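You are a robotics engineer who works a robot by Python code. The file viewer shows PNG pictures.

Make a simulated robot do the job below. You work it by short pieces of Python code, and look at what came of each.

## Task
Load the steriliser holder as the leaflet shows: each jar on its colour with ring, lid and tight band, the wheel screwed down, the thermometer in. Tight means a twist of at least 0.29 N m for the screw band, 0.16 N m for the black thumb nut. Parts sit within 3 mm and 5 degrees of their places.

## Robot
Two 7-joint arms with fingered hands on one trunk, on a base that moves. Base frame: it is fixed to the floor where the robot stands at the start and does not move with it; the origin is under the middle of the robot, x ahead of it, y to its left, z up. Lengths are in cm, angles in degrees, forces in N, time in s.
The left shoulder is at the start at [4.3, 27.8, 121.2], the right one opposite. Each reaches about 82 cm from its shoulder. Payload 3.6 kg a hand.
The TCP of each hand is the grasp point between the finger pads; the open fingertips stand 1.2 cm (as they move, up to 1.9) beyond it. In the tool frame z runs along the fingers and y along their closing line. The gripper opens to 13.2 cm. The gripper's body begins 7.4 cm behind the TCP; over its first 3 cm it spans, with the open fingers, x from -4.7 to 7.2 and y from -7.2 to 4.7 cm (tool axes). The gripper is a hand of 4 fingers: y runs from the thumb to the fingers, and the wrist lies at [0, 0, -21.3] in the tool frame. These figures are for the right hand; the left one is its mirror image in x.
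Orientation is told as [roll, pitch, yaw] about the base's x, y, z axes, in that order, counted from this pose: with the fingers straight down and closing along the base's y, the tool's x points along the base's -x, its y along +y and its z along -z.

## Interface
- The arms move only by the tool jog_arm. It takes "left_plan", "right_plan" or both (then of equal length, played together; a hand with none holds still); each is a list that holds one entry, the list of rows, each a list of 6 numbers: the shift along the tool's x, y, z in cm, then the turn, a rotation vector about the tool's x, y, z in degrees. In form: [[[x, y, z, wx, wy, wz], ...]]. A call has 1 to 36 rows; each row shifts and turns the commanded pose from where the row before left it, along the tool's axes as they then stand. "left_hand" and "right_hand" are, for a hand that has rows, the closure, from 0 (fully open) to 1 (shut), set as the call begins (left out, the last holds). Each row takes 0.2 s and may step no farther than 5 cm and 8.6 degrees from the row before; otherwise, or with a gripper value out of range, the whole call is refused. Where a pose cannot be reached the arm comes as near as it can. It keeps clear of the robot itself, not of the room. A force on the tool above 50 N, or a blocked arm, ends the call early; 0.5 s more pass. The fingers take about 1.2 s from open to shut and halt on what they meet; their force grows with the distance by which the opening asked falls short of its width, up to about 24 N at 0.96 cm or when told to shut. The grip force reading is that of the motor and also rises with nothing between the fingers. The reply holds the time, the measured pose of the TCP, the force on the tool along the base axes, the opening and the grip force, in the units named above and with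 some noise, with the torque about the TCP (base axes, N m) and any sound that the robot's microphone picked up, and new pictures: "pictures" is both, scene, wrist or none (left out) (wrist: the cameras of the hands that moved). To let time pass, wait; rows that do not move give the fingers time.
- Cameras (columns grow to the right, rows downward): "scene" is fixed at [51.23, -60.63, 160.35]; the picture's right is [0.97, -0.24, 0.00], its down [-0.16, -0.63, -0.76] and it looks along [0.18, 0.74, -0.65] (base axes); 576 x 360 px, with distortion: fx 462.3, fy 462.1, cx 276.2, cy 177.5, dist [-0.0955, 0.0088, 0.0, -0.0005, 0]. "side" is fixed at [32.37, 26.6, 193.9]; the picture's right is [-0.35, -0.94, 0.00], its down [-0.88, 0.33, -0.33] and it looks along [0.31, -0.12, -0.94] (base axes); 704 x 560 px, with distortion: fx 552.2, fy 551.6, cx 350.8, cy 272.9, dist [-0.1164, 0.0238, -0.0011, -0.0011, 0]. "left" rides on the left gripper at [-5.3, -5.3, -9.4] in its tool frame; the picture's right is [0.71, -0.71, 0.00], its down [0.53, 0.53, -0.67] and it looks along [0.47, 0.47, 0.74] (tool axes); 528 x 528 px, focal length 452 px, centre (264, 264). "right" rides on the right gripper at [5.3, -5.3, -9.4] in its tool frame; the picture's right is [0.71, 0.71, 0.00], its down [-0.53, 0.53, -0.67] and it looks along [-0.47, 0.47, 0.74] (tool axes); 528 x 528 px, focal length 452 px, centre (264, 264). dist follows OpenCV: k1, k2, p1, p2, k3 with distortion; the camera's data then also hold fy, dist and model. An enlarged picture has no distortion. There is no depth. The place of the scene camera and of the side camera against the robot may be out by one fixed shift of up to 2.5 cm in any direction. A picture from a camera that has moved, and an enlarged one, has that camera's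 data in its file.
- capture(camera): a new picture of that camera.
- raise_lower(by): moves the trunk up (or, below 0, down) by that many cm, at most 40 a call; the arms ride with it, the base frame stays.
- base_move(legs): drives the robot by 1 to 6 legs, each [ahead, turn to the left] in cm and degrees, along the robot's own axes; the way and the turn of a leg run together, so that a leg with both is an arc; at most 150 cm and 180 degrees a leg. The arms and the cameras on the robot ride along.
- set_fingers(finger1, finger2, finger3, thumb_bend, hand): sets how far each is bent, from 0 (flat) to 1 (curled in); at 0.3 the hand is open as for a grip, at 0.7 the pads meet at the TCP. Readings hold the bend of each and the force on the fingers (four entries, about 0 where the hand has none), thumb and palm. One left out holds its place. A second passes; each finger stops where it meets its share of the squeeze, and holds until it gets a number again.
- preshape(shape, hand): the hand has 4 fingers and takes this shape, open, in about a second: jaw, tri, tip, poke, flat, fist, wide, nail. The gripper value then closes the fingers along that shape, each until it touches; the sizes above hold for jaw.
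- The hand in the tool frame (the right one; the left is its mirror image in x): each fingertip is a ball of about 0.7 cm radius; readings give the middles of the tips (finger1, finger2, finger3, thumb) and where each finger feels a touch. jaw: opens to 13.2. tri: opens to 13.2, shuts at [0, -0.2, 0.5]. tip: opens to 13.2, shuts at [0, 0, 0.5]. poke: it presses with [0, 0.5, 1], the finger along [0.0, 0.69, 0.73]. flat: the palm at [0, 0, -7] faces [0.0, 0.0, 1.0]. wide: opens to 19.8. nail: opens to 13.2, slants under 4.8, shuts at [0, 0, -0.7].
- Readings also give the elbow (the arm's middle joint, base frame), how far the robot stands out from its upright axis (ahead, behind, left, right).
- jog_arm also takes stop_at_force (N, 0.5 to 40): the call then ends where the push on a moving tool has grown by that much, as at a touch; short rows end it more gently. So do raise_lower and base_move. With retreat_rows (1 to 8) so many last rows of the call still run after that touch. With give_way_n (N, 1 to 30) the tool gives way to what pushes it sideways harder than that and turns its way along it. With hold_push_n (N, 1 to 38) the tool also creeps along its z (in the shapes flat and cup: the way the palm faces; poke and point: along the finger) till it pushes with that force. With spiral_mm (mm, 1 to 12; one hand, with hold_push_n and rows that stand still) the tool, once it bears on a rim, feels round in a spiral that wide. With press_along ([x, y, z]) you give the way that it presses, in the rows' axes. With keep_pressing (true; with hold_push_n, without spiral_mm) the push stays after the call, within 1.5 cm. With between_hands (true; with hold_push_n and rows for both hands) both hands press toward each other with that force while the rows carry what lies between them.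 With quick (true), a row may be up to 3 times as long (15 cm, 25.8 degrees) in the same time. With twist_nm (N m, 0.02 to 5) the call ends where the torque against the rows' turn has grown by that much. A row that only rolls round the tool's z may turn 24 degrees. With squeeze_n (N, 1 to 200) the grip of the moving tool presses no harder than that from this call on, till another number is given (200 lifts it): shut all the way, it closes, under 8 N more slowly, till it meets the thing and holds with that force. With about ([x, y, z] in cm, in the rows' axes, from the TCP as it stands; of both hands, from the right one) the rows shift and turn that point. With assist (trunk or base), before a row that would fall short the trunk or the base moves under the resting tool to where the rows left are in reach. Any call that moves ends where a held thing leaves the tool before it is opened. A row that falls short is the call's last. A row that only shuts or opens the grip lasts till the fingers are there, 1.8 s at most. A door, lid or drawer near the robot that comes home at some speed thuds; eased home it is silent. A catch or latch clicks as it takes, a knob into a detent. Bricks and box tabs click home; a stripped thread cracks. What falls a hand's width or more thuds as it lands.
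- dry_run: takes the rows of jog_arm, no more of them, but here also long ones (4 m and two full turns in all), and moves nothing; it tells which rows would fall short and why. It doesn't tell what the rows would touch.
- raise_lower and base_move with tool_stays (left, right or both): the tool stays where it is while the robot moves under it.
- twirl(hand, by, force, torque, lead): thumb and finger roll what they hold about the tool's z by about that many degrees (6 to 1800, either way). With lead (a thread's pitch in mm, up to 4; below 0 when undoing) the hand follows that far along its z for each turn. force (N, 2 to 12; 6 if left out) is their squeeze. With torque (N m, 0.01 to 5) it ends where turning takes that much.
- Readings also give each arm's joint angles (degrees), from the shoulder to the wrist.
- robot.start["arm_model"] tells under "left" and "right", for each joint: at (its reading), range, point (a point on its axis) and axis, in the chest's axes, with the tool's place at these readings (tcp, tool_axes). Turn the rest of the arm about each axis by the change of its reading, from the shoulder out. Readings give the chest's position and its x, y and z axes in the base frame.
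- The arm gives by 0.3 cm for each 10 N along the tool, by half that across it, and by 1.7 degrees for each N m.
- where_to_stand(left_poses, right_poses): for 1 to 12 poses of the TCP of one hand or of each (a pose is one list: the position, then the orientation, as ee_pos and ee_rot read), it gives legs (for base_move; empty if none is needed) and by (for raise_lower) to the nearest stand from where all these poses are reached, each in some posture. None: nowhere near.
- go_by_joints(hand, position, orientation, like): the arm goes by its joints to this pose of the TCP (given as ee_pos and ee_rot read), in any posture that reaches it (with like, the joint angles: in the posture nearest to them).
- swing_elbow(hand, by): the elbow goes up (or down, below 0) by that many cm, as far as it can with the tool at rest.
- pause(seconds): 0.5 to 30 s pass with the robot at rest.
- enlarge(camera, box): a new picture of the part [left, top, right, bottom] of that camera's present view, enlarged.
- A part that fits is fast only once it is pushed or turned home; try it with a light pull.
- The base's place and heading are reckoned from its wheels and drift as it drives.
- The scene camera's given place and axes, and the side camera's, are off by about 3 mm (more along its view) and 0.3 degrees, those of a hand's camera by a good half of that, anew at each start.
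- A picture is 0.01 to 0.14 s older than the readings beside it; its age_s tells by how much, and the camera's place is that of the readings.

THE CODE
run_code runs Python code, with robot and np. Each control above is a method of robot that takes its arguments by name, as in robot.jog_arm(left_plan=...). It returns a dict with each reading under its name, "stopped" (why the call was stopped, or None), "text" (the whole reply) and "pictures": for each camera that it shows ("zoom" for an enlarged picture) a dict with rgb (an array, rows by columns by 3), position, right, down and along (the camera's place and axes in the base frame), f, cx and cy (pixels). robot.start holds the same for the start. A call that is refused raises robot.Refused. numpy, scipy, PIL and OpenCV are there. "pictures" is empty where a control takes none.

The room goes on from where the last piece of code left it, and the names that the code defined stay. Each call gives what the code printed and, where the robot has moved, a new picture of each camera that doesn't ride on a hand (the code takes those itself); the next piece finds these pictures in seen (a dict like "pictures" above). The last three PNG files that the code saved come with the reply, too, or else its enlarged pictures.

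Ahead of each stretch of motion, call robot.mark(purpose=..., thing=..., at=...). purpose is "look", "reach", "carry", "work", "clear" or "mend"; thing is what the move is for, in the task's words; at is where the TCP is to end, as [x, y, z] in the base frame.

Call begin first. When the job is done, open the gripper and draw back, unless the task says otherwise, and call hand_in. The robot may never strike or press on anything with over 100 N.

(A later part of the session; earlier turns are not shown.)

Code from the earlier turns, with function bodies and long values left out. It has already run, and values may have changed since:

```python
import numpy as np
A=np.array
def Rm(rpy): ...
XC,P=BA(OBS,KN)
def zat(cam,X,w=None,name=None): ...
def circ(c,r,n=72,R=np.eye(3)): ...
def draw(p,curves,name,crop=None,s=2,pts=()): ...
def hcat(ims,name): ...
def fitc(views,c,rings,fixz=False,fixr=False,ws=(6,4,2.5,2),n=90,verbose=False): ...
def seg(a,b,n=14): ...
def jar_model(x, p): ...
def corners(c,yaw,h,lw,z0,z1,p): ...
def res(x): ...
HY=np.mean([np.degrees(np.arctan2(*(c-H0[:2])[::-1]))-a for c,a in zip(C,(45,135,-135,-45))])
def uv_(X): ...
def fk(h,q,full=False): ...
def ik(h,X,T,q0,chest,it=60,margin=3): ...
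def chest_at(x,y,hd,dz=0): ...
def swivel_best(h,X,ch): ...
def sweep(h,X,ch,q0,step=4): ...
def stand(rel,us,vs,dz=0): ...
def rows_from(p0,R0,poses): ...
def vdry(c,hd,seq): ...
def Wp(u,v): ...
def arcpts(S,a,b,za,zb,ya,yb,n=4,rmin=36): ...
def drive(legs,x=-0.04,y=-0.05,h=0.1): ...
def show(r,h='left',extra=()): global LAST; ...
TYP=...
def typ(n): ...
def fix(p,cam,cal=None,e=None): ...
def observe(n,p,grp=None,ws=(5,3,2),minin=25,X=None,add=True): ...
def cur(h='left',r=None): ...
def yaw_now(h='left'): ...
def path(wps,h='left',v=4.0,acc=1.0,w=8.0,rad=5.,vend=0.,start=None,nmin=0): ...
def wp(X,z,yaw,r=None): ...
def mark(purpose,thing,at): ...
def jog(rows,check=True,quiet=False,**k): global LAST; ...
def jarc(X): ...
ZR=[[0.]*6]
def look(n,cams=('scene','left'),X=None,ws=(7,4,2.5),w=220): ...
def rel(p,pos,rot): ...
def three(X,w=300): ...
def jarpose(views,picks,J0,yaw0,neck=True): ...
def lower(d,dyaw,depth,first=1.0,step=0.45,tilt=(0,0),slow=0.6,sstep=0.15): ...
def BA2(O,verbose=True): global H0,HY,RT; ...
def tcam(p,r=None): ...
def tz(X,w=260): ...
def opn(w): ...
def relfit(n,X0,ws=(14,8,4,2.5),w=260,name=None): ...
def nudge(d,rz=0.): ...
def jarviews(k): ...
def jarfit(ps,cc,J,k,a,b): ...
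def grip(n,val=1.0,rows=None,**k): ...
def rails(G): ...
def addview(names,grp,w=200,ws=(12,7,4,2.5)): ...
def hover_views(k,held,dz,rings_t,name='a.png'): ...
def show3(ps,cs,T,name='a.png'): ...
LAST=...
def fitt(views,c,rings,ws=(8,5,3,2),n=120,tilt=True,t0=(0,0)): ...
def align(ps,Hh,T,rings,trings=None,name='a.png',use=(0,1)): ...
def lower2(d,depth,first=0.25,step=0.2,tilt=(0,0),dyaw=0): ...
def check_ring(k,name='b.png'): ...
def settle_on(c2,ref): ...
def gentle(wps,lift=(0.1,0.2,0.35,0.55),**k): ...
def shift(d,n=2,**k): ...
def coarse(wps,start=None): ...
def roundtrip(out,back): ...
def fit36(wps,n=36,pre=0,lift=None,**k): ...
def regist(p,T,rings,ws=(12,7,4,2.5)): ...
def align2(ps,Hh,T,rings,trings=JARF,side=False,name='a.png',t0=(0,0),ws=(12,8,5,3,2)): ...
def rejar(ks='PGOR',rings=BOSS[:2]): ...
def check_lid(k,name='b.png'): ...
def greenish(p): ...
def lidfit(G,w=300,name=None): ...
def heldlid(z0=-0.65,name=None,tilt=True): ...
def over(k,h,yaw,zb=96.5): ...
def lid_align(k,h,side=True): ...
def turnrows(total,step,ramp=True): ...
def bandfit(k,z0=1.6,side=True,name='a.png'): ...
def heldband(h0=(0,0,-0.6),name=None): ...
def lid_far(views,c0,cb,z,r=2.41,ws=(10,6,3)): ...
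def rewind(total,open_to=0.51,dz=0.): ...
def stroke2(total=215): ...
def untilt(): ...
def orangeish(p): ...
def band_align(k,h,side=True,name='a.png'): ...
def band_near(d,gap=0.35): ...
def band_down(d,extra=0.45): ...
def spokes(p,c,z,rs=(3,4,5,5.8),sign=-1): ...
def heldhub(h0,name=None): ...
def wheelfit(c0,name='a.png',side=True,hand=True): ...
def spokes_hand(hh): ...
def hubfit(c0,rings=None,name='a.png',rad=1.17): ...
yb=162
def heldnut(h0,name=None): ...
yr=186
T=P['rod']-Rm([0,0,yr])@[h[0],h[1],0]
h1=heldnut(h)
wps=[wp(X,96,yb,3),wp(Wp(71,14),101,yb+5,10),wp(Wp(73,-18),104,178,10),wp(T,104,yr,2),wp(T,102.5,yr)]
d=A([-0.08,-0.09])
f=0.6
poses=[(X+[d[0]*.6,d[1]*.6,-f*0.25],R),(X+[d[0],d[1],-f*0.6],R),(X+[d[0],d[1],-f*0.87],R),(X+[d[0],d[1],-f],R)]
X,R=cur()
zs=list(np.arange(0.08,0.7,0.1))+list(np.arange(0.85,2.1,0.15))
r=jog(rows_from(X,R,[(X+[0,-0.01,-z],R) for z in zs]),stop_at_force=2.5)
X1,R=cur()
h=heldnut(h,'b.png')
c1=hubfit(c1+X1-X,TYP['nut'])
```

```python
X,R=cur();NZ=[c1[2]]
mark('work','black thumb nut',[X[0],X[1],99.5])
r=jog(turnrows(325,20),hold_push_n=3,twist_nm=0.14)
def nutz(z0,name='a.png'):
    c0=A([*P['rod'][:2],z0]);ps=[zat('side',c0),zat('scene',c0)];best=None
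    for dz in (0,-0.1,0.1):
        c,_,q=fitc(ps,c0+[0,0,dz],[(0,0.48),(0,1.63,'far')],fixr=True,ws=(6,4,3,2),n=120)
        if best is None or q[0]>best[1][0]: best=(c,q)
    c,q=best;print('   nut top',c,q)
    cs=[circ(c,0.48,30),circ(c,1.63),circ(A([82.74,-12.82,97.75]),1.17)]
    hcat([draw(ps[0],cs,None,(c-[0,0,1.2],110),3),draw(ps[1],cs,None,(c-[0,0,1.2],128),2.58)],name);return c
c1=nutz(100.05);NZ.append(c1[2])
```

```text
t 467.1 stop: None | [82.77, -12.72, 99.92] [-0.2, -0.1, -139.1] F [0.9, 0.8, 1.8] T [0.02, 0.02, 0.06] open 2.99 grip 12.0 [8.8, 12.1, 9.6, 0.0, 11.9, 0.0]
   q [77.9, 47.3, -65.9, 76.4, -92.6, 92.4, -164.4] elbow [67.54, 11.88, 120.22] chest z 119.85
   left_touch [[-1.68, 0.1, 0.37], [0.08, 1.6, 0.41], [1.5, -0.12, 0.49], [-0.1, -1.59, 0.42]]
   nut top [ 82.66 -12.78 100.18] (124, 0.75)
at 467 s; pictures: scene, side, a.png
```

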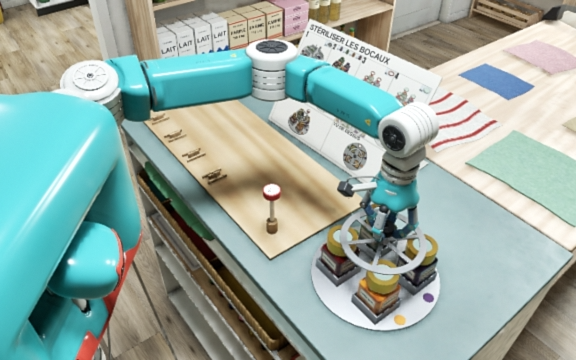

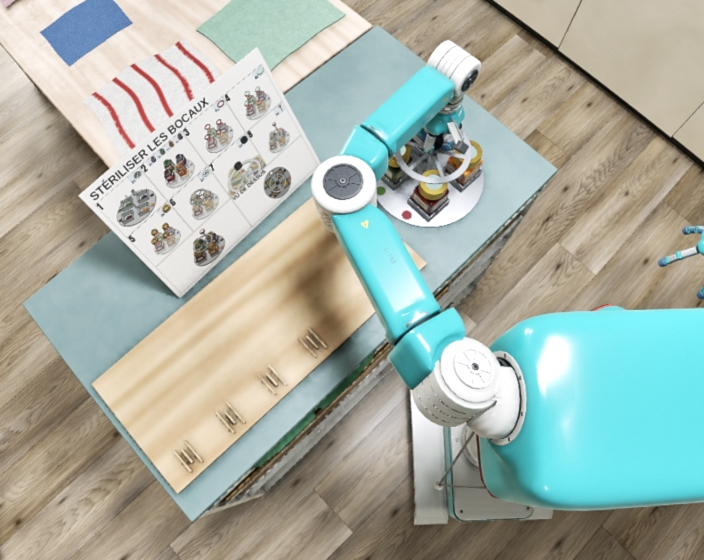

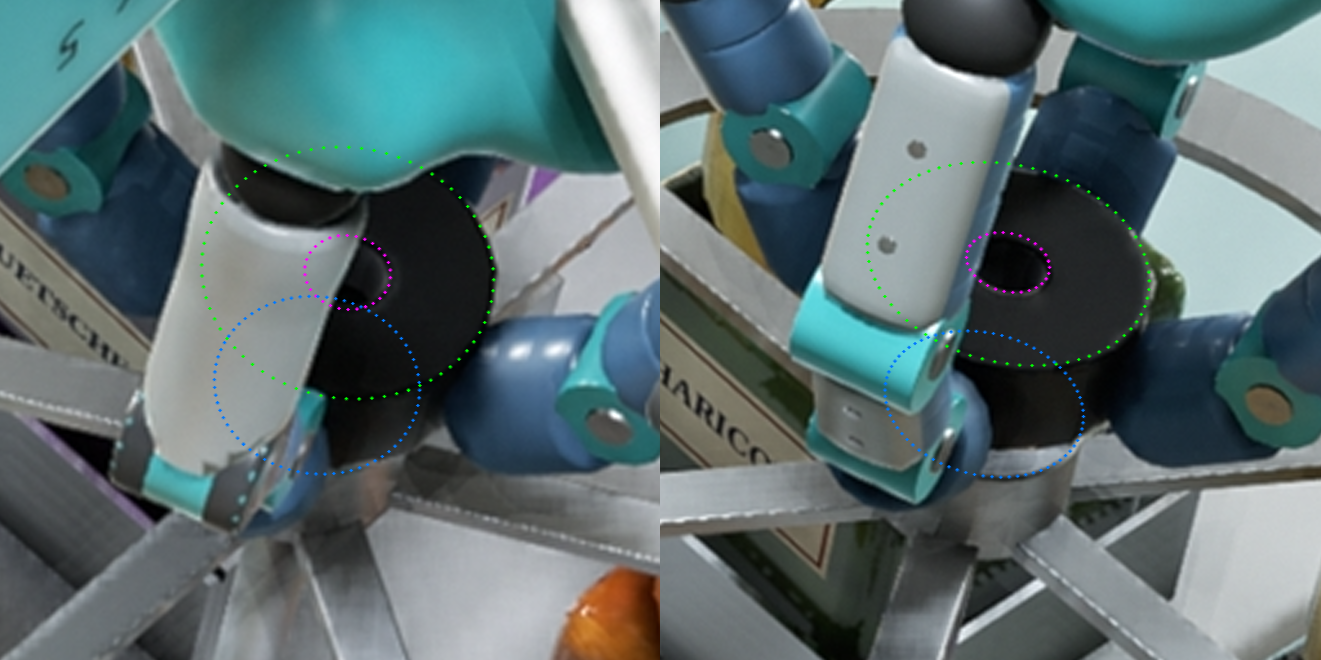

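```python
r=rewind(325,open_to=0.69)
c1=nutz(100.05);NZ.append(c1[2])
h=heldnut([0,0,-0.25],'b.png')
```

```text
t 471.4 stop: None | [82.72, -12.75, 99.85] [-0.2, -0.3, -173.8] F [0.0, -0.1, 0.6] T [-0.02, -0.04, -0.02] open 4.28 grip 0.1 [0.0, 0.1, 0.0, 0.0, 0.0, 0.1]
   q [73.6, 45.1, -57.9, 76.2, -98.2, 97.2, 160.3] elbow [67.59, 12.0, 118.3] chest z 119.9
   nut top [ 82.69 -12.8  100.12] (148, 0.54)
   nut in tool [0.011, 0.081, -0.255] (101, 0.51) 471.4
at 471 s; pictures: scene, side, a.png, b.png
```

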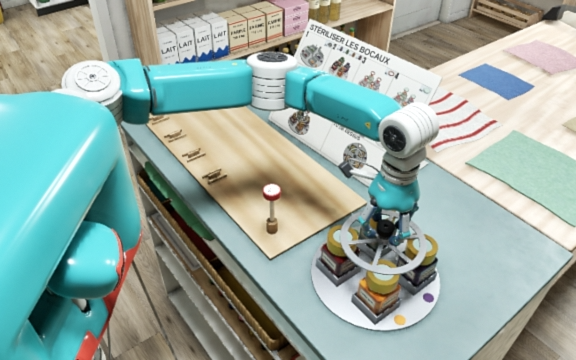

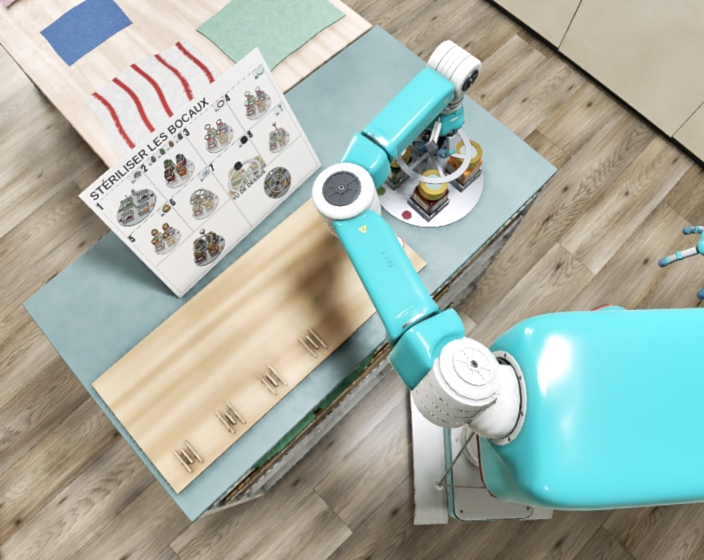

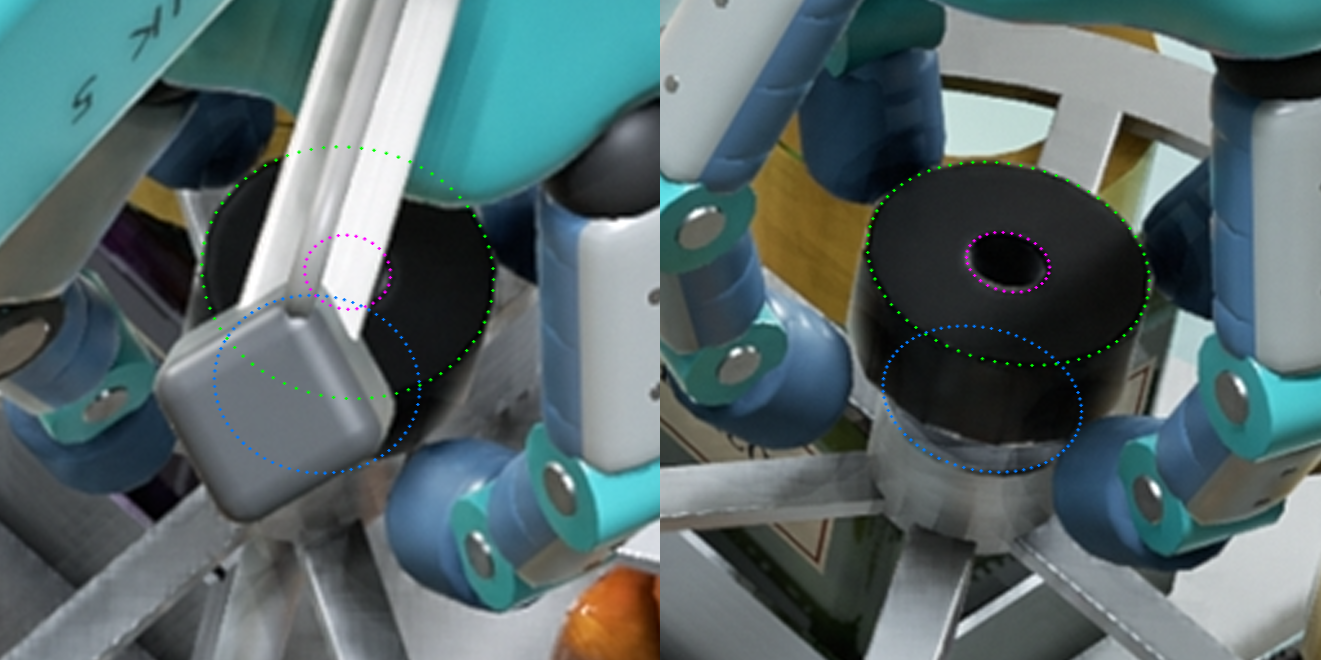

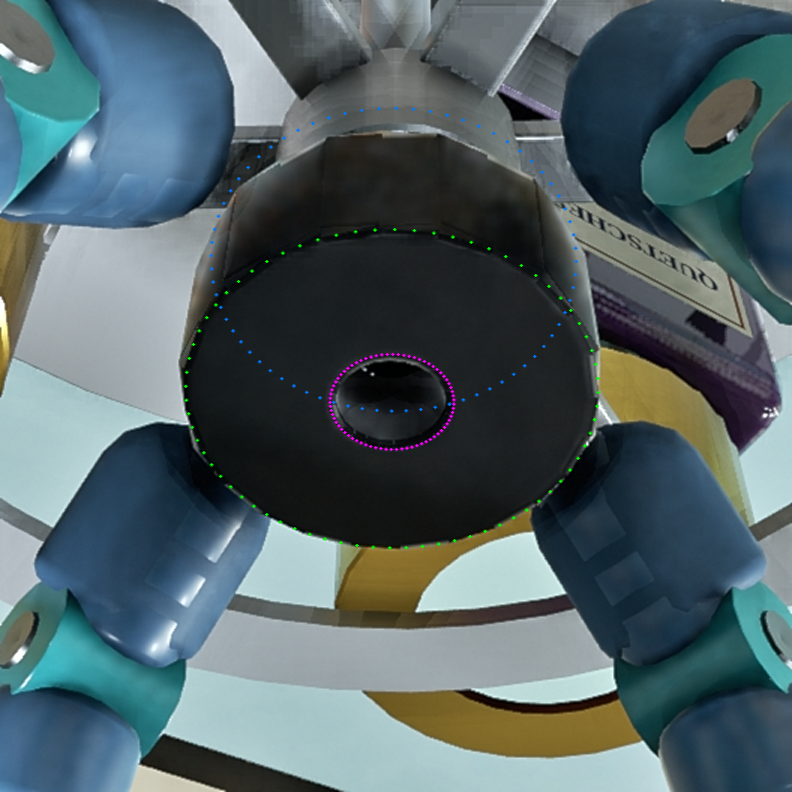

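```python
def nutstroke(step=22,total=325,tw=0.12):
    r=jog(ZR*2,check=False,left_hand=1.0,squeeze_n=8,quiet=True)
    y=yaw_now()
    r=jog(turnrows(total,step),hold_push_n=2,twist_nm=tw)
    return r
for i in range(2):
    r=nutstroke()
    if r['stopped']: break
    r=rewind(325,open_to=0.695)
    c1=nutz(NZ[-1]-0.11);NZ.append(c1[2])
print(NZ)
```

```text
t 477.3 stop: None | [82.73, -12.73, 99.68] [-0.4, -0.1, -139.1] F [1.2, -0.6, 1.6] T [-0.01, -0.03, 0.05] open 3.19 grip 8.2 [5.8, 6.8, 6.0, 0.0, 5.8, 0.1]
   q [78.1, 47.4, -67.0, 76.5, -92.2, 91.6, -164.3] elbow [68.13, 11.83, 120.43] chest z 119.9
   left_touch [[-1.79, 0.09, 0.42], [0.18, 1.72, 0.46], [1.53, -0.06, 0.38], [-0.07, -1.6, 0.42]]
t 481.5 stop: None | [82.7, -12.62, 99.43] [-0.4, -0.3, -174.1] F [-0.4, 0.1, -0.4] T [-0.01, 0.01, -0.01] open 4.2 grip 0.1 [0.0, 0.0, 0.0, 0.0, 0.0, 0.0]
   q [74.2, 45.6, -59.9, 76.6, -97.2, 95.7, 160.4] elbow [67.94, 12.15, 118.79] chest z 120.05
   nut top [ 82.71 -12.78  99.97] (154, 0.6)
t 486.9 stop: None | [82.69, -12.76, 99.27] [-0.1, 0.2, -139.3] F [-1.0, -1.9, 2.6] T [-0.02, -0.04, 0.03] open 3.14 grip 7.9 [7.6, 5.7, 7.4, 0.0, 6.2, 0.0]
   q [78.1, 47.6, -67.7, 76.9, -92.1, 90.7, -164.3] elbow [67.86, 12.12, 120.62] chest z 120.05
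   left_touch [[-1.69, -0.14, 0.34], [-0.07, 1.84, 0.45], [1.61, 0.12, 0.44], [0.06, -1.56, 0.44]]
t 491.2 stop: None | [82.77, -12.55, 99.4] [0.0, 0.1, -174.3] F [-0.3, 0.7, -0.7] T [0.01, 0.01, 0.0] open 3.97 grip 0.0 [0.0, 0.0, 0.0, 0.0, 0.0, 0.0]
   q [75.3, 46.6, -62.7, 77.0, -95.4, 93.5, 160.5] elbow [67.69, 12.18, 118.99] chest z 120.05
   nut top [ 82.7  -12.78  99.87] (157, 0.6)
[np.float64(100.17728236201268), np.float64(100.1821984795638), np.float64(100.11599929396047), np.float64(99.97182603343933), np.float64(99.86781110331852)]
at 491 s; pictures: scene, side, a.png
```

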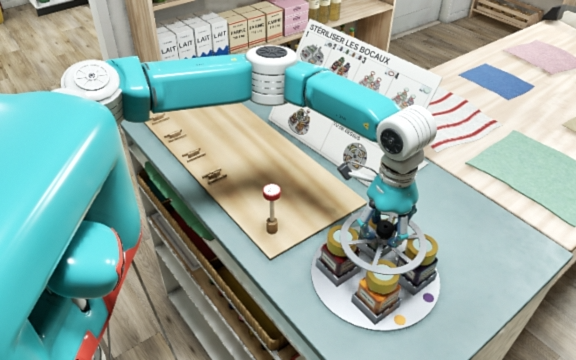

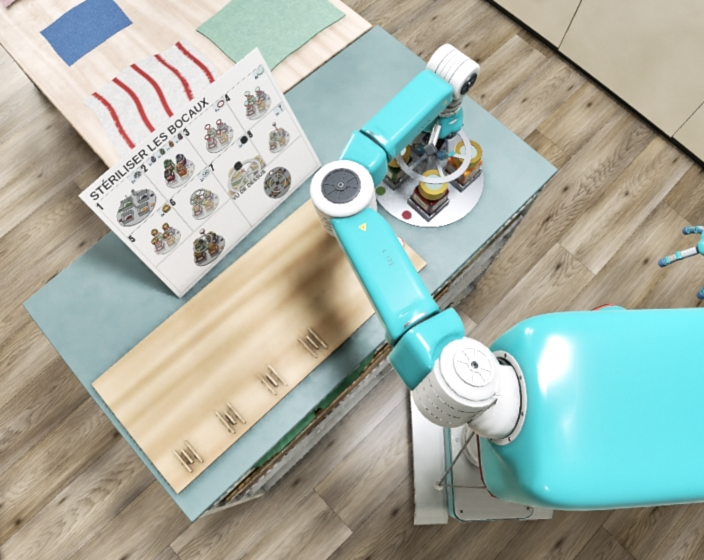

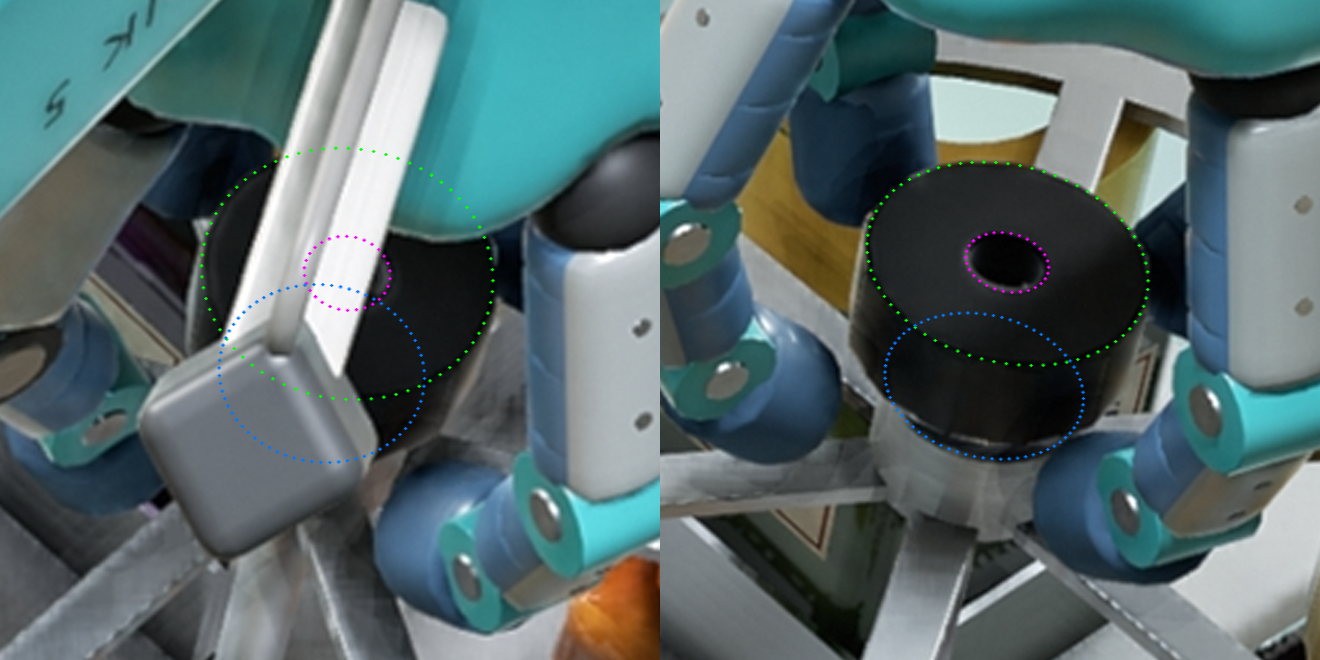

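```python
def recentre(zwant=-0.3):
    X,R=cur();p=tz(X+R@[0,0,-0.4],240)
    c,_,q=fitc([p],A([*P['rod'][:2],NZ[-1]+0.12]),TYP['nut'],fixz=True,fixr=True,ws=(16,10,6,3,2),n=120)
    e=R.T@(c-X);print('   nut in tool (z given)',e,q)
    hh=heldnut(e,'b.png');return e,hh
e,hh=recentre()
```

```text
nut in tool (z given) [ 0.1   0.2  -0.59] (87, 0.91)
   nut in tool [0.159, 0.259, -0.51] (106, 0.57) 491.2
at 491 s; pictures: b.png
```

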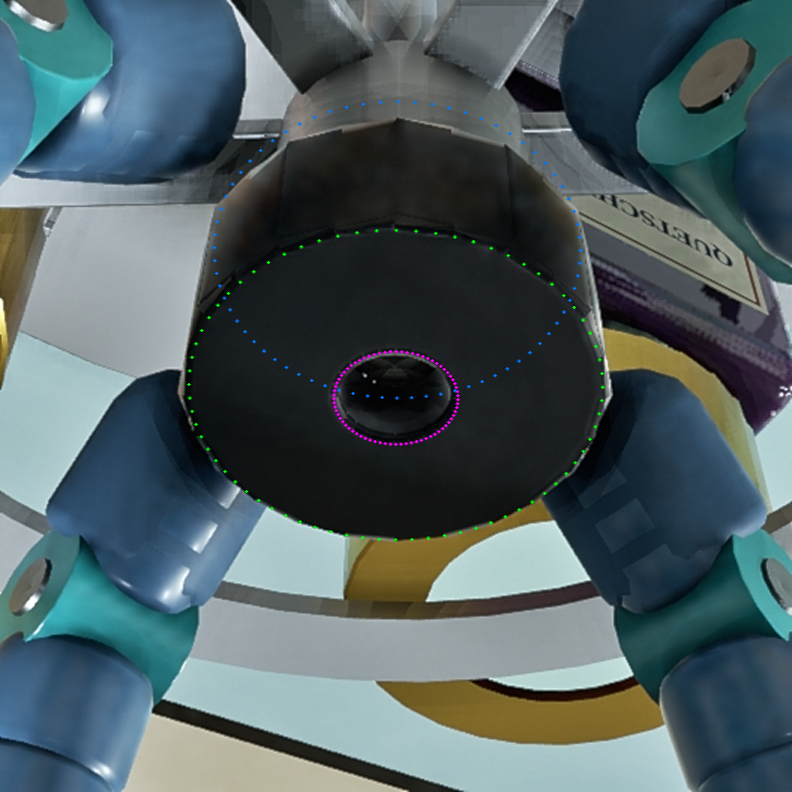

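```python
def nutstroke(step=22,total=325,tw=0.12,c=(0,0,0)):
    r=jog([[float(c[0]),float(c[1]),float(c[2]),0,0,0]]+ZR,check=False,left_hand=1.0,squeeze_n=8,quiet=True)
    y=yaw_now()
    r=jog(turnrows(total,step),hold_push_n=2,twist_nm=tw)
    print('   turned',(y-yaw_now())%360)
    return r
r=nutstroke(17,c=(0.06,0.12,-0.22))
if not r['stopped']:
    r=rewind(325,open_to=0.69,dz=-0.08)
    c1=nutz(NZ[-1]-0.11);NZ.append(c1[2]);e,hh=recentre()
```

```text
t 496.7 stop: None | [82.83, -12.71, 99.25] [-0.3, 0.2, -139.2] F [-1.8, 1.1, 2.3] T [0.01, 0.03, 0.05] open 2.76 grip 8.1 [7.3, 7.0, 6.7, 0.0, 8.9, 0.0]
   q [78.6, 47.4, -68.6, 76.3, -91.7, 90.4, -164.5] elbow [67.86, 11.92, 120.94] chest z 120.05
   left_touch [[-1.73, 0.04, 0.35], [-0.04, 1.58, 0.55], [1.53, 0.0, 0.49], [-0.06, -1.66, 0.51]]
   turned 324.9
t 501.1 stop: None | [82.83, -12.76, 99.28] [-0.3, -0.4, -174.3] F [1.2, 0.6, -0.9] T [0.01, 0.02, 0.01] open 4.06 grip 0.1 [0.0, 0.0, 0.0, 0.1, 0.0, 0.0]
   q [76.5, 46.5, -64.5, 76.0, -94.1, 92.9, 160.1] elbow [67.64, 11.75, 120.07] chest z 120.05
   nut top [ 82.7  -12.8   99.78] (178, 0.55)
   nut in tool (z given) [-0.12 -0.06 -0.62] (90, 0.85)
   nut in tool [0.114, 0.169, -0.281] (113, 0.58) 501.1
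at 501 s; pictures: scene, side, a.png, b.png
```

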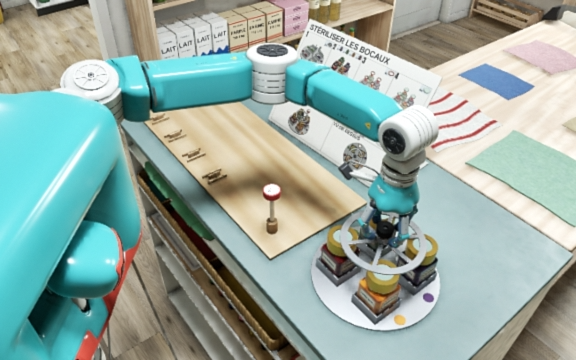

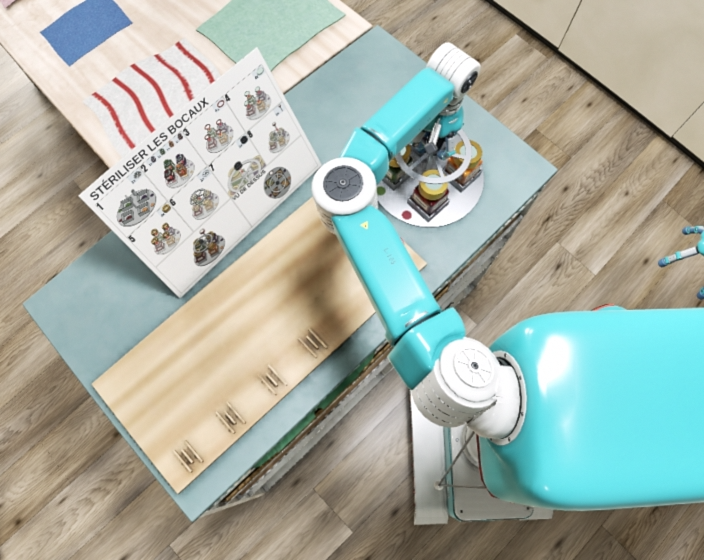

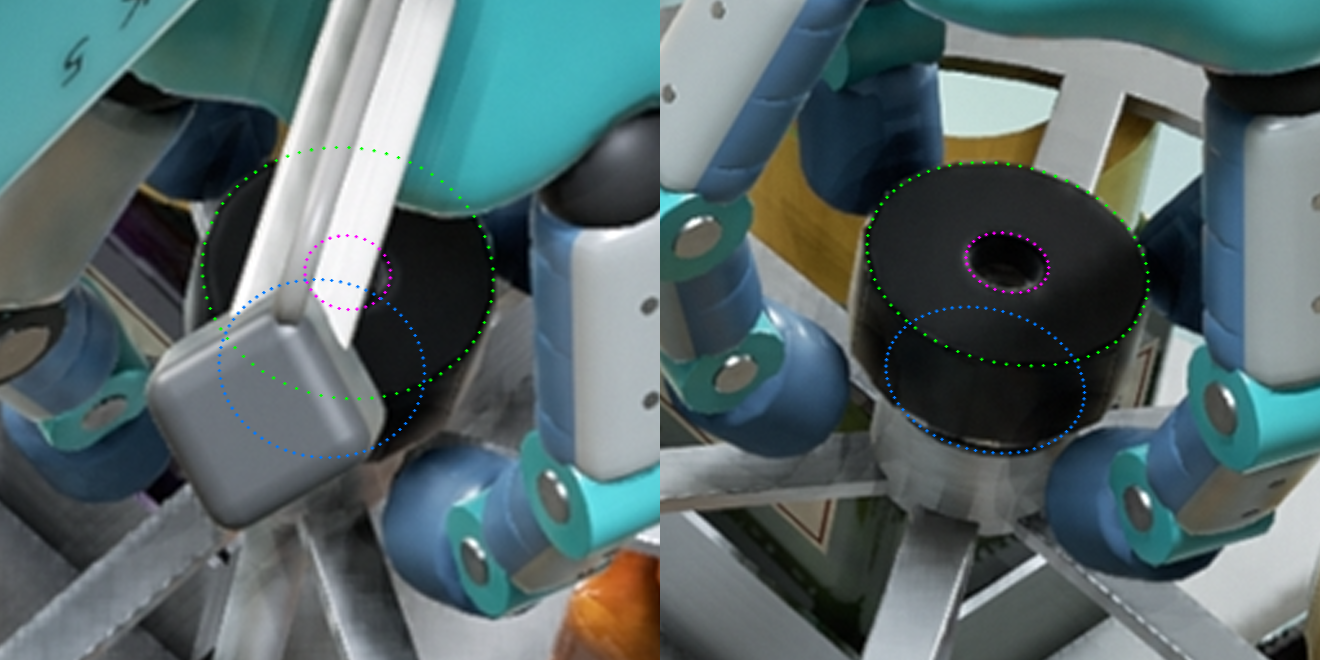

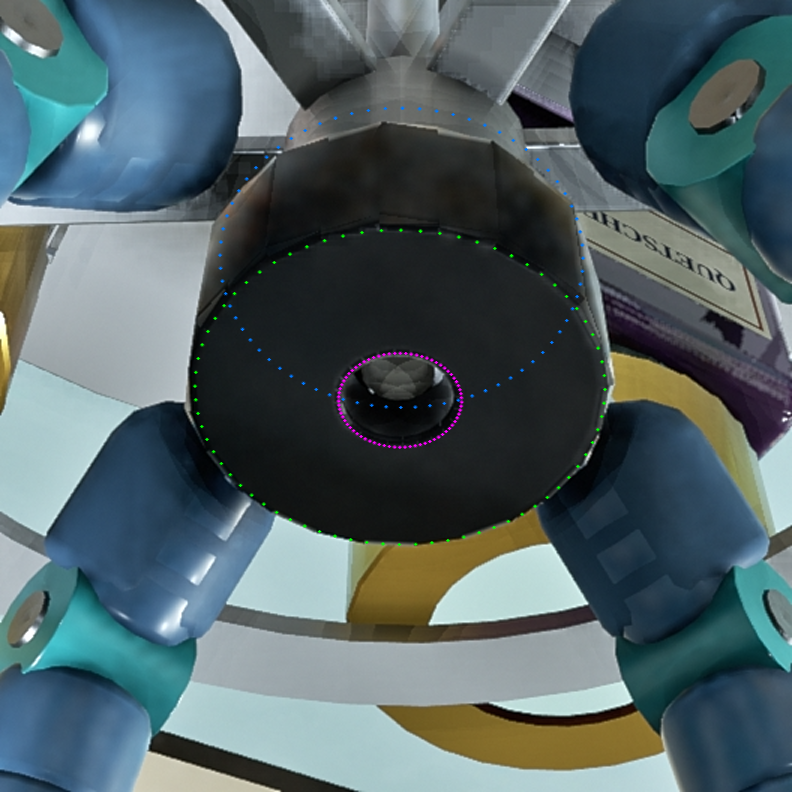

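```python
r=nutstroke(12,c=(0.0,0.03,-0.12))
if not r['stopped']:
    r=rewind(325,open_to=0.69,dz=-0.08)
    c1=nutz(NZ[-1]-0.11);NZ.append(c1[2]);e,hh=recentre()
```

```text
t 505.3 stop: stopped in row 14 (left hand): the torque grew by the amount asked; the commanded pose is now the measured one | [82.73, -12.93, 99.45] [0.0, 0.0, 53.8] F [1.2, -0.2, 2.0] T [0.0, -0.01, -0.26] open 2.62 grip 8.1 [8.1, 8.1, 7.7, 0.0, 9.5, 0.0]
   q [77.7, 47.2, -66.9, 76.6, -92.7, 91.2, 28.8] elbow [67.63, 11.98, 120.36] chest z 120.05
   left_touch [[-1.64, -0.05, 0.54], [0.0, 1.65, 0.53], [1.46, 0.02, 0.45], [0.08, -1.55, 0.46]]
   turned 131.7
at 505 s; pictures: scene, side
```

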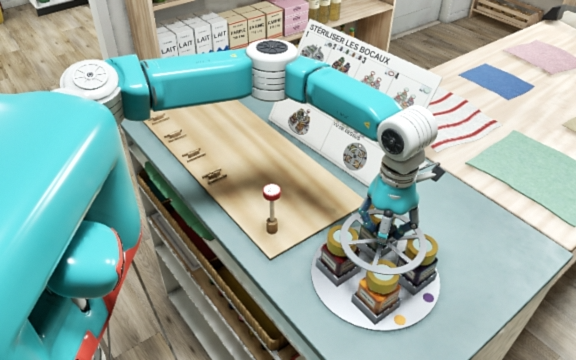

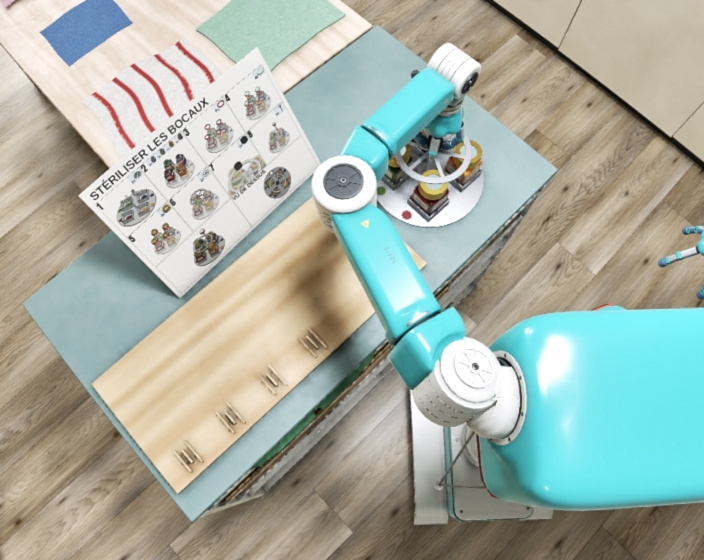

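```python
r=jog([[0,0,0,0,0,2.0]]*7+ZR,twist_nm=0.6)
```

```text
t 507.8 stop: None | [82.75, -12.94, 99.45] [0.2, 0.2, 40.9] F [-2.6, 1.1, 0.8] T [0.0, 0.01, 0.32] open 2.62 grip 7.8 [7.3, 8.3, 7.6, 0.0, 8.1, 0.0]
   q [77.9, 47.1, -67.1, 76.2, -92.4, 91.2, 15.4] elbow [67.75, 11.75, 120.54] chest z 120.05
   left_touch [[-1.55, 0.03, 0.46], [0.06, 1.58, 0.51], [1.52, -0.09, 0.43], [-0.01, -1.54, 0.5]]
at 508 s; pictures: scene, side
```

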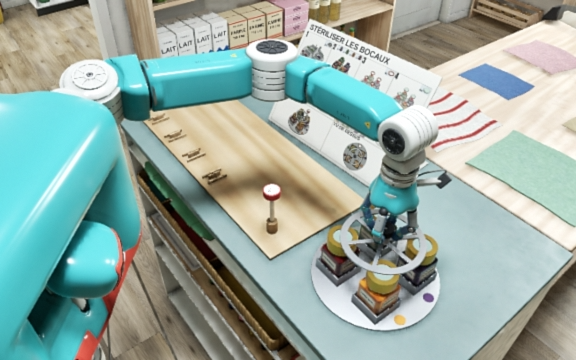

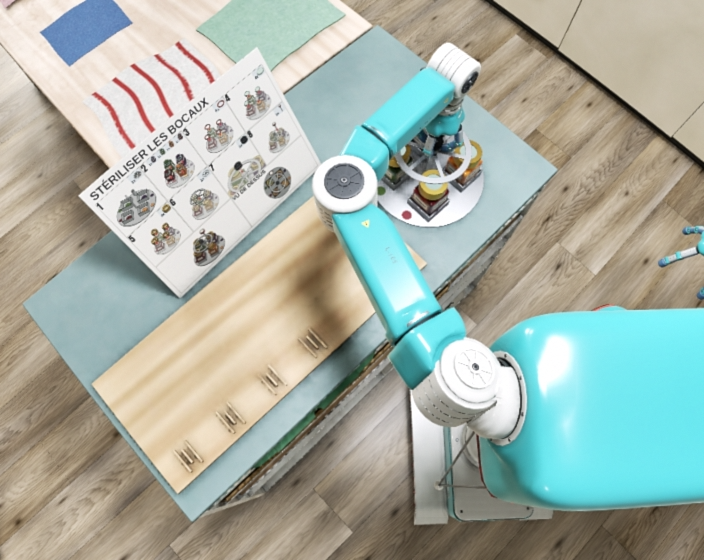

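```python
X,R=cur();G=P['thermo'];y0=yaw_now();yb=10;yt=HY-45
out=[wp(X,103,y0,2),wp(G,103,yb,2),wp(G,101.5,yb)]
Tt=P['tube']
back=[wp(G,98.3,yb,0.3),wp(G,110.3,yb,5),wp(Tt,110.3,yt,3),wp(Tt,98,yt)]
assert roundtrip(out,back)
mark('clear','black thumb nut',[X[0],X[1],103])
r=jog(ZR+[[0,0,-0.4,0,0,0],[0,0,-0.9,0,0,0]],check=False,left_hand=0.64)
mark('reach','thermometer',[G[0],G[1],98.4])
X,R=cur();out[0]=wp(X,103.2,yaw_now(),1.3)
r=jog(fit36(out,lift=(),v=3.5,acc=0.7))
ct,ct2,p,im=relfit('thermo',G,w=220,name='b.png')
c1=nutz(99.72,'c.png')
cw,t=wheelfit(A([82.74,-12.81,97.75]))
```

```text
3 6 every row is in reach
t 509.7 stop: None | [82.79, -12.73, 100.68] [0.2, 0.1, 40.3] F [0.7, -0.7, -0.4] T [0.0, -0.01, 0.01] open 4.68 grip 0.1 [0.0, 0.1, 0.1, 0.0, 0.0, 0.0]
   q [78.9, 47.6, -66.6, 76.5, -91.7, 92.4, 15.0] elbow [67.5, 12.11, 121.07] chest z 120.05
rows 14 v 3.5 acc 0.7
t 513.0 stop: None | [65.74, 3.25, 101.31] [0.0, -0.2, 9.9] F [1.1, 0.0, 0.5] T [0.01, 0.0, 0.03] open 4.68 grip 0.1 [0.0, 0.0, 0.0, 0.0, 0.0, 0.0]
   q [62.5, 87.0, -57.8, 132.6, -85.1, 85.1, 0.9] elbow [58.18, 31.42, 124.9] chest z 120.05
   thermo in tool: z given [0.06 0.08 2.65] (65, 0.82)  z free [0.01 0.03 2.51] (102, 0.28)  world [65.67  3.32 98.66]
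   nut top [ 82.71 -12.81  99.74] (246, 0.7)
   wheel (fixed cams) [ 82.76 -12.81  97.75] tilt [ 0.09 -0.1 ] (344, 0.25)
at 513 s; pictures: scene, side, b.png, c.png, a.png
```

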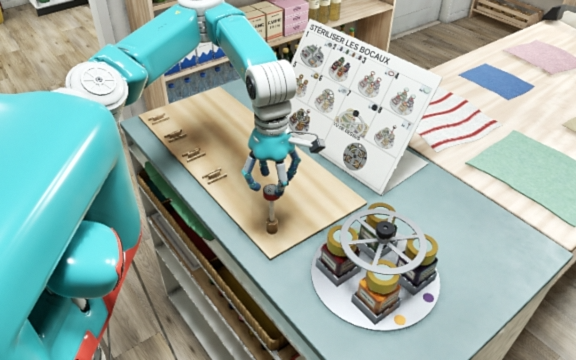

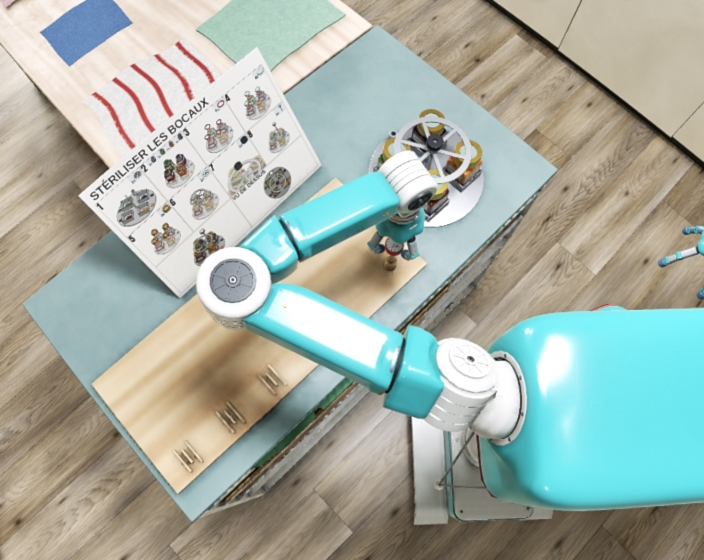

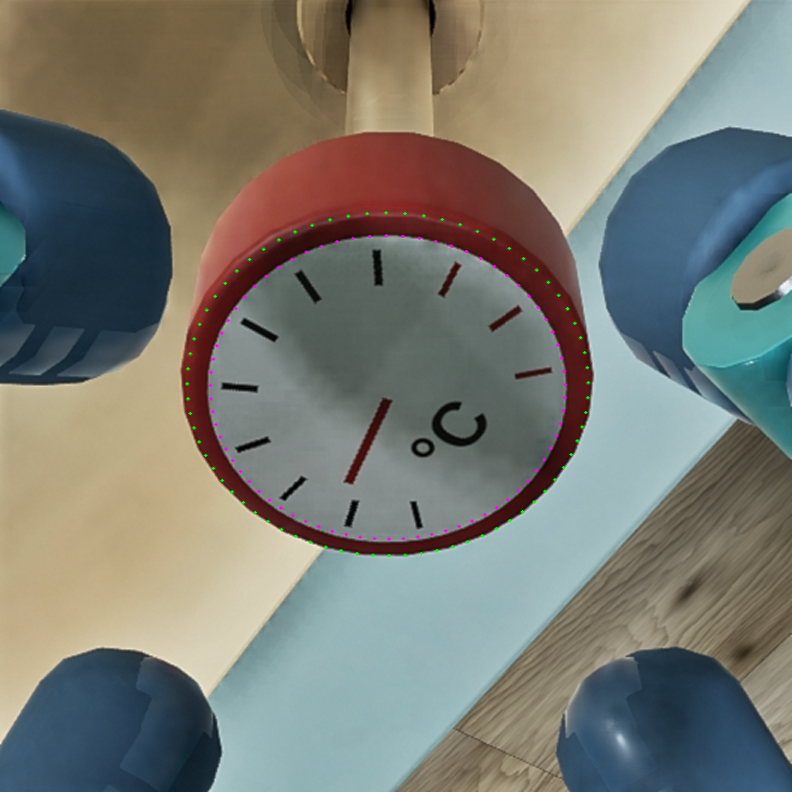

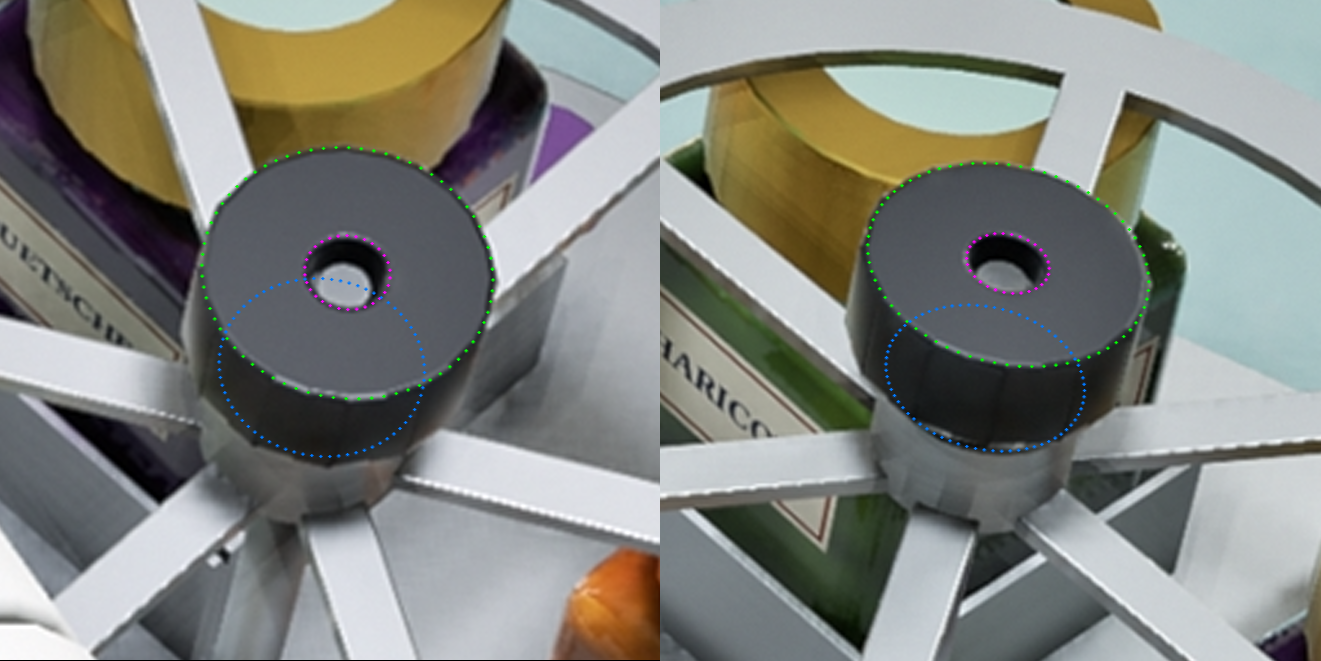

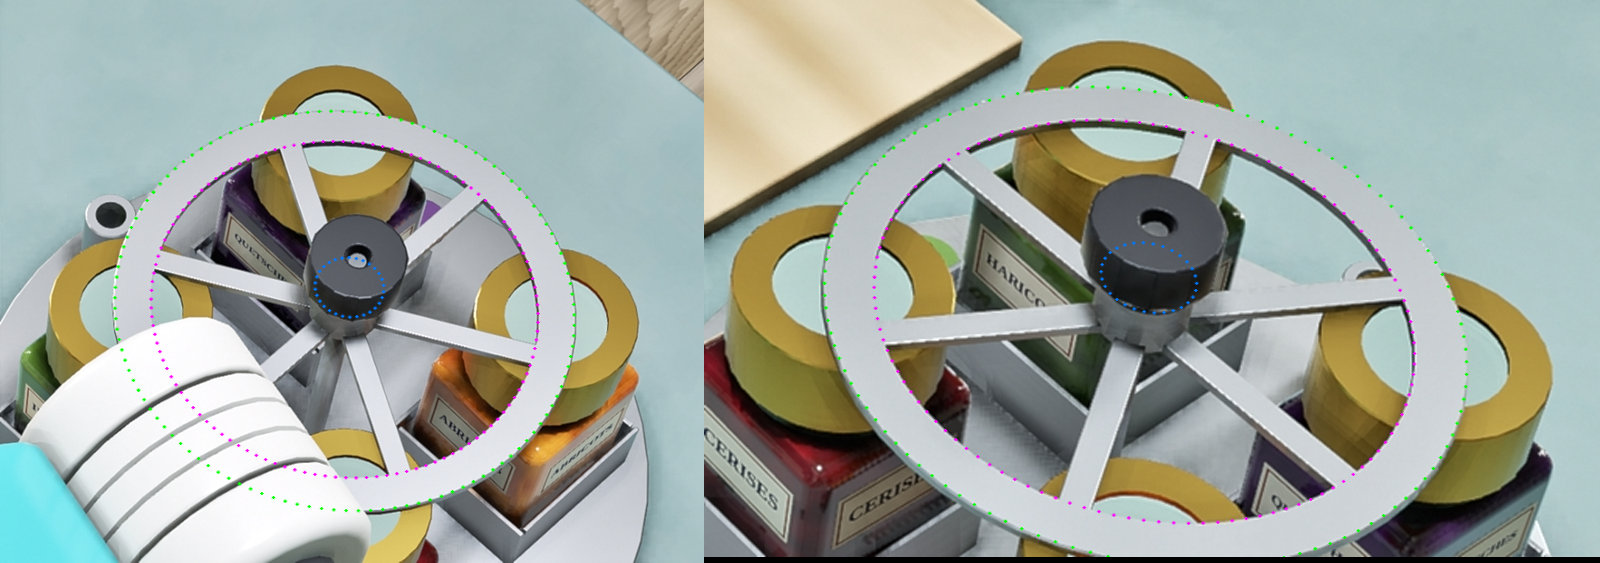

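```python
X,R=cur();d=R@A([0.03,0.05,2.55])
r=jog(lower(d,0,-d[2]+0.25,first=1.0,step=0.5,slow=0.6,sstep=0.2))
def heldthermo(h0,name=None):
    X,R=cur();p=tz(X+R@A(h0),260);best=None
    for dz in (0,-0.15,0.15):
      for ws in ((6,4,3,2),(14,9,5,3,2)):
        c,_,q=fitc([p],X+R@(A(h0)+[0,0,dz]),[(0,1.56)],fixr=True,ws=ws,n=160)
        if best is None or q[0]>best[1][0]: best=(c,q)
    c,q=best;print('   dial in tool',(R.T@(c-X)).round(3).tolist(),q,LAST['clock'])
    draw(p,[circ(c,1.56),circ(c,1.77),circ(c-[0,0,1.5],1.77)],name,None,1.5);return R.T@(c-X)
h=heldthermo([0,0,-0.25],'a.png')
```

```text
t 514.9 stop: None | [65.66, 3.27, 98.6] [0.0, -0.3, 9.9] F [0.6, -0.2, 0.3] T [-0.04, -0.01, 0.01] open 4.68 grip 0.1 [0.1, 0.1, 0.1, 0.0, 0.0, 0.0]
   q [59.3, 85.6, -59.7, 132.8, -89.7, 82.7, 1.6] elbow [58.33, 30.9, 123.67] chest z 120.05
   dial in tool [-0.027, 0.058, -0.122] (160, 0.25) 514.9
at 515 s; pictures: scene, side, a.png
```

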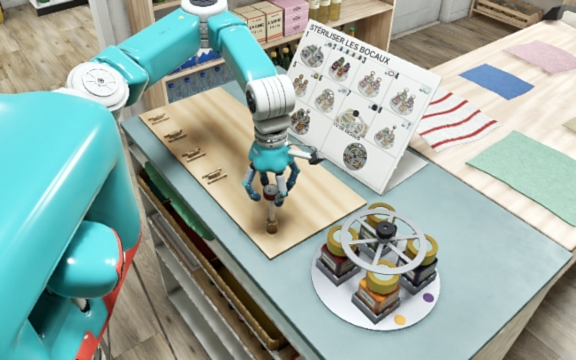

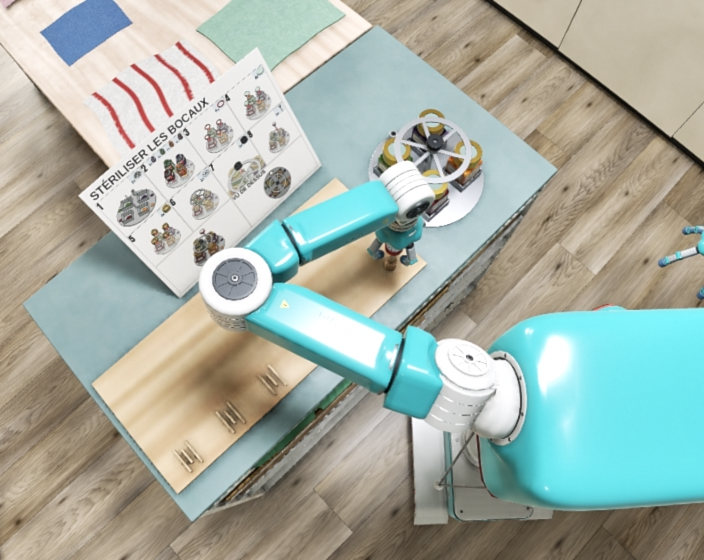

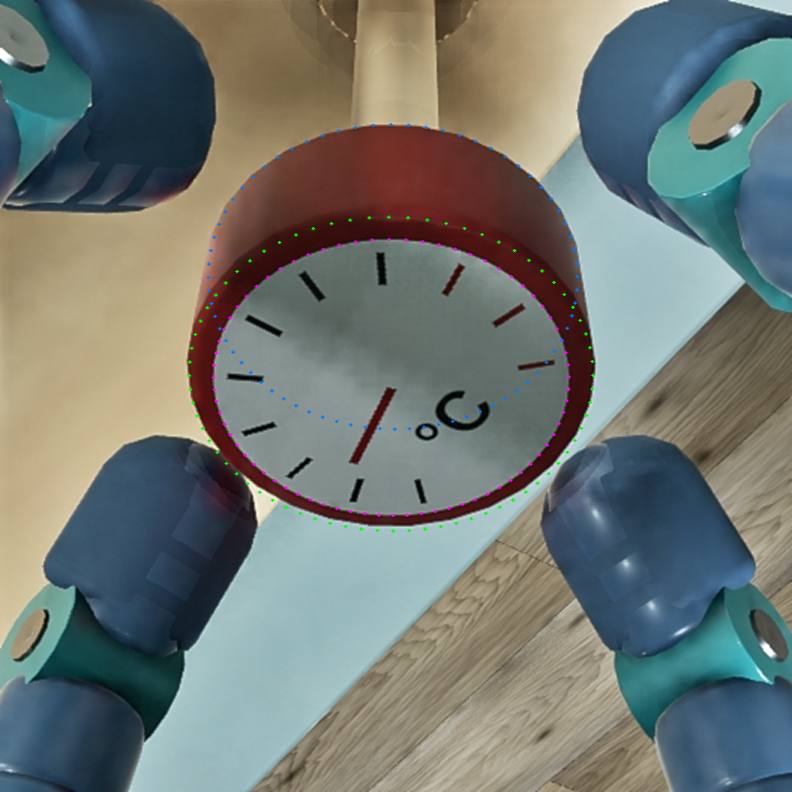

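```python
r=grip(10,rows=[[0,0.03,0.15,0,0,0]]+ZR*5)
assert min(A(r['left_finger forces'])[[0,1,2,4]])>4
h=heldthermo([0,0.03,-0.27],'b.png')
Tt=P['tube']
mark('carry','thermometer',[Tt[0],Tt[1],98.1])
r=jog([[0,0,-z,0,0,0] for z in (0.1,0.2,0.35,0.5,0.7,0.9,0.9,0.6)],check=False,stop_at_force=5)
h=heldthermo(h,'b.png')
X,R=cur();tip0=X+R@(h+[0,0,11.8])
ps=[zat('side',tip0),zat('scene',tip0),tz(tip0,160)]
cs=[circ(tip0,0.47,30),circ(tip0+[0,0,2],0.47,30),circ(tip0+[0,0,4],0.47,30)]
hcat([draw(ps[0],cs,None,(tip0,110),3),draw(ps[1],cs,None,(tip0,128),2.58),draw(ps[2],cs,None,None,1.25)],'a.png')
```

```text
t 516.3 stop: None | [65.63, 3.15, 98.56] [0.0, -0.2, 9.9] F [0.0, 0.0, 0.1] T [0.01, 0.0, 0.0] open 2.9 grip 10.0 [8.4, 9.9, 8.1, 0.0, 9.9, 0.0]
   q [59.1, 85.4, -59.8, 132.7, -90.0, 82.6, 1.6] elbow [58.31, 30.74, 123.47] chest z 120.05
   left_mean force [0.01, 0.08, 0.33]
   left_touch [[-1.78, 0.01, 0.55], [-0.01, 1.87, 0.48], [1.83, -0.05, 0.49], [0.04, -1.71, 0.6]]
   right_mean force [0.15, -0.06, -0.07]
   tips [[-2.15, 0.04, 0.41], [0.01, 2.25, 0.45], [2.22, -0.04, 0.51], [-0.03, -2.03, 0.45]] centre [0.04 0.11]
   dial in tool [0.01, 0.154, -0.389] (160, 0.24) 516.3
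t 519.5 stop: None | [65.58, 3.29, 102.52] [0.0, -0.2, 9.9] F [-0.1, -0.9, -1.1] T [0.0, 0.0, 0.01] open 2.9 grip 9.9 [8.3, 9.9, 8.1, 0.1, 9.9, 0.1]
   q [63.2, 87.6, -56.1, 132.6, -83.1, 86.6, 0.7] elbow [58.06, 31.37, 125.47] chest z 120.05
   left_touch [[-1.8, -0.13, 0.44], [0.02, 1.87, 0.54], [1.81, -0.04, 0.46], [-0.01, -1.64, 0.67]]
   dial in tool [0.007, 0.155, -0.393] (160, 0.25) 519.5
at 520 s; pictures: scene, side, b.png, a.png
```

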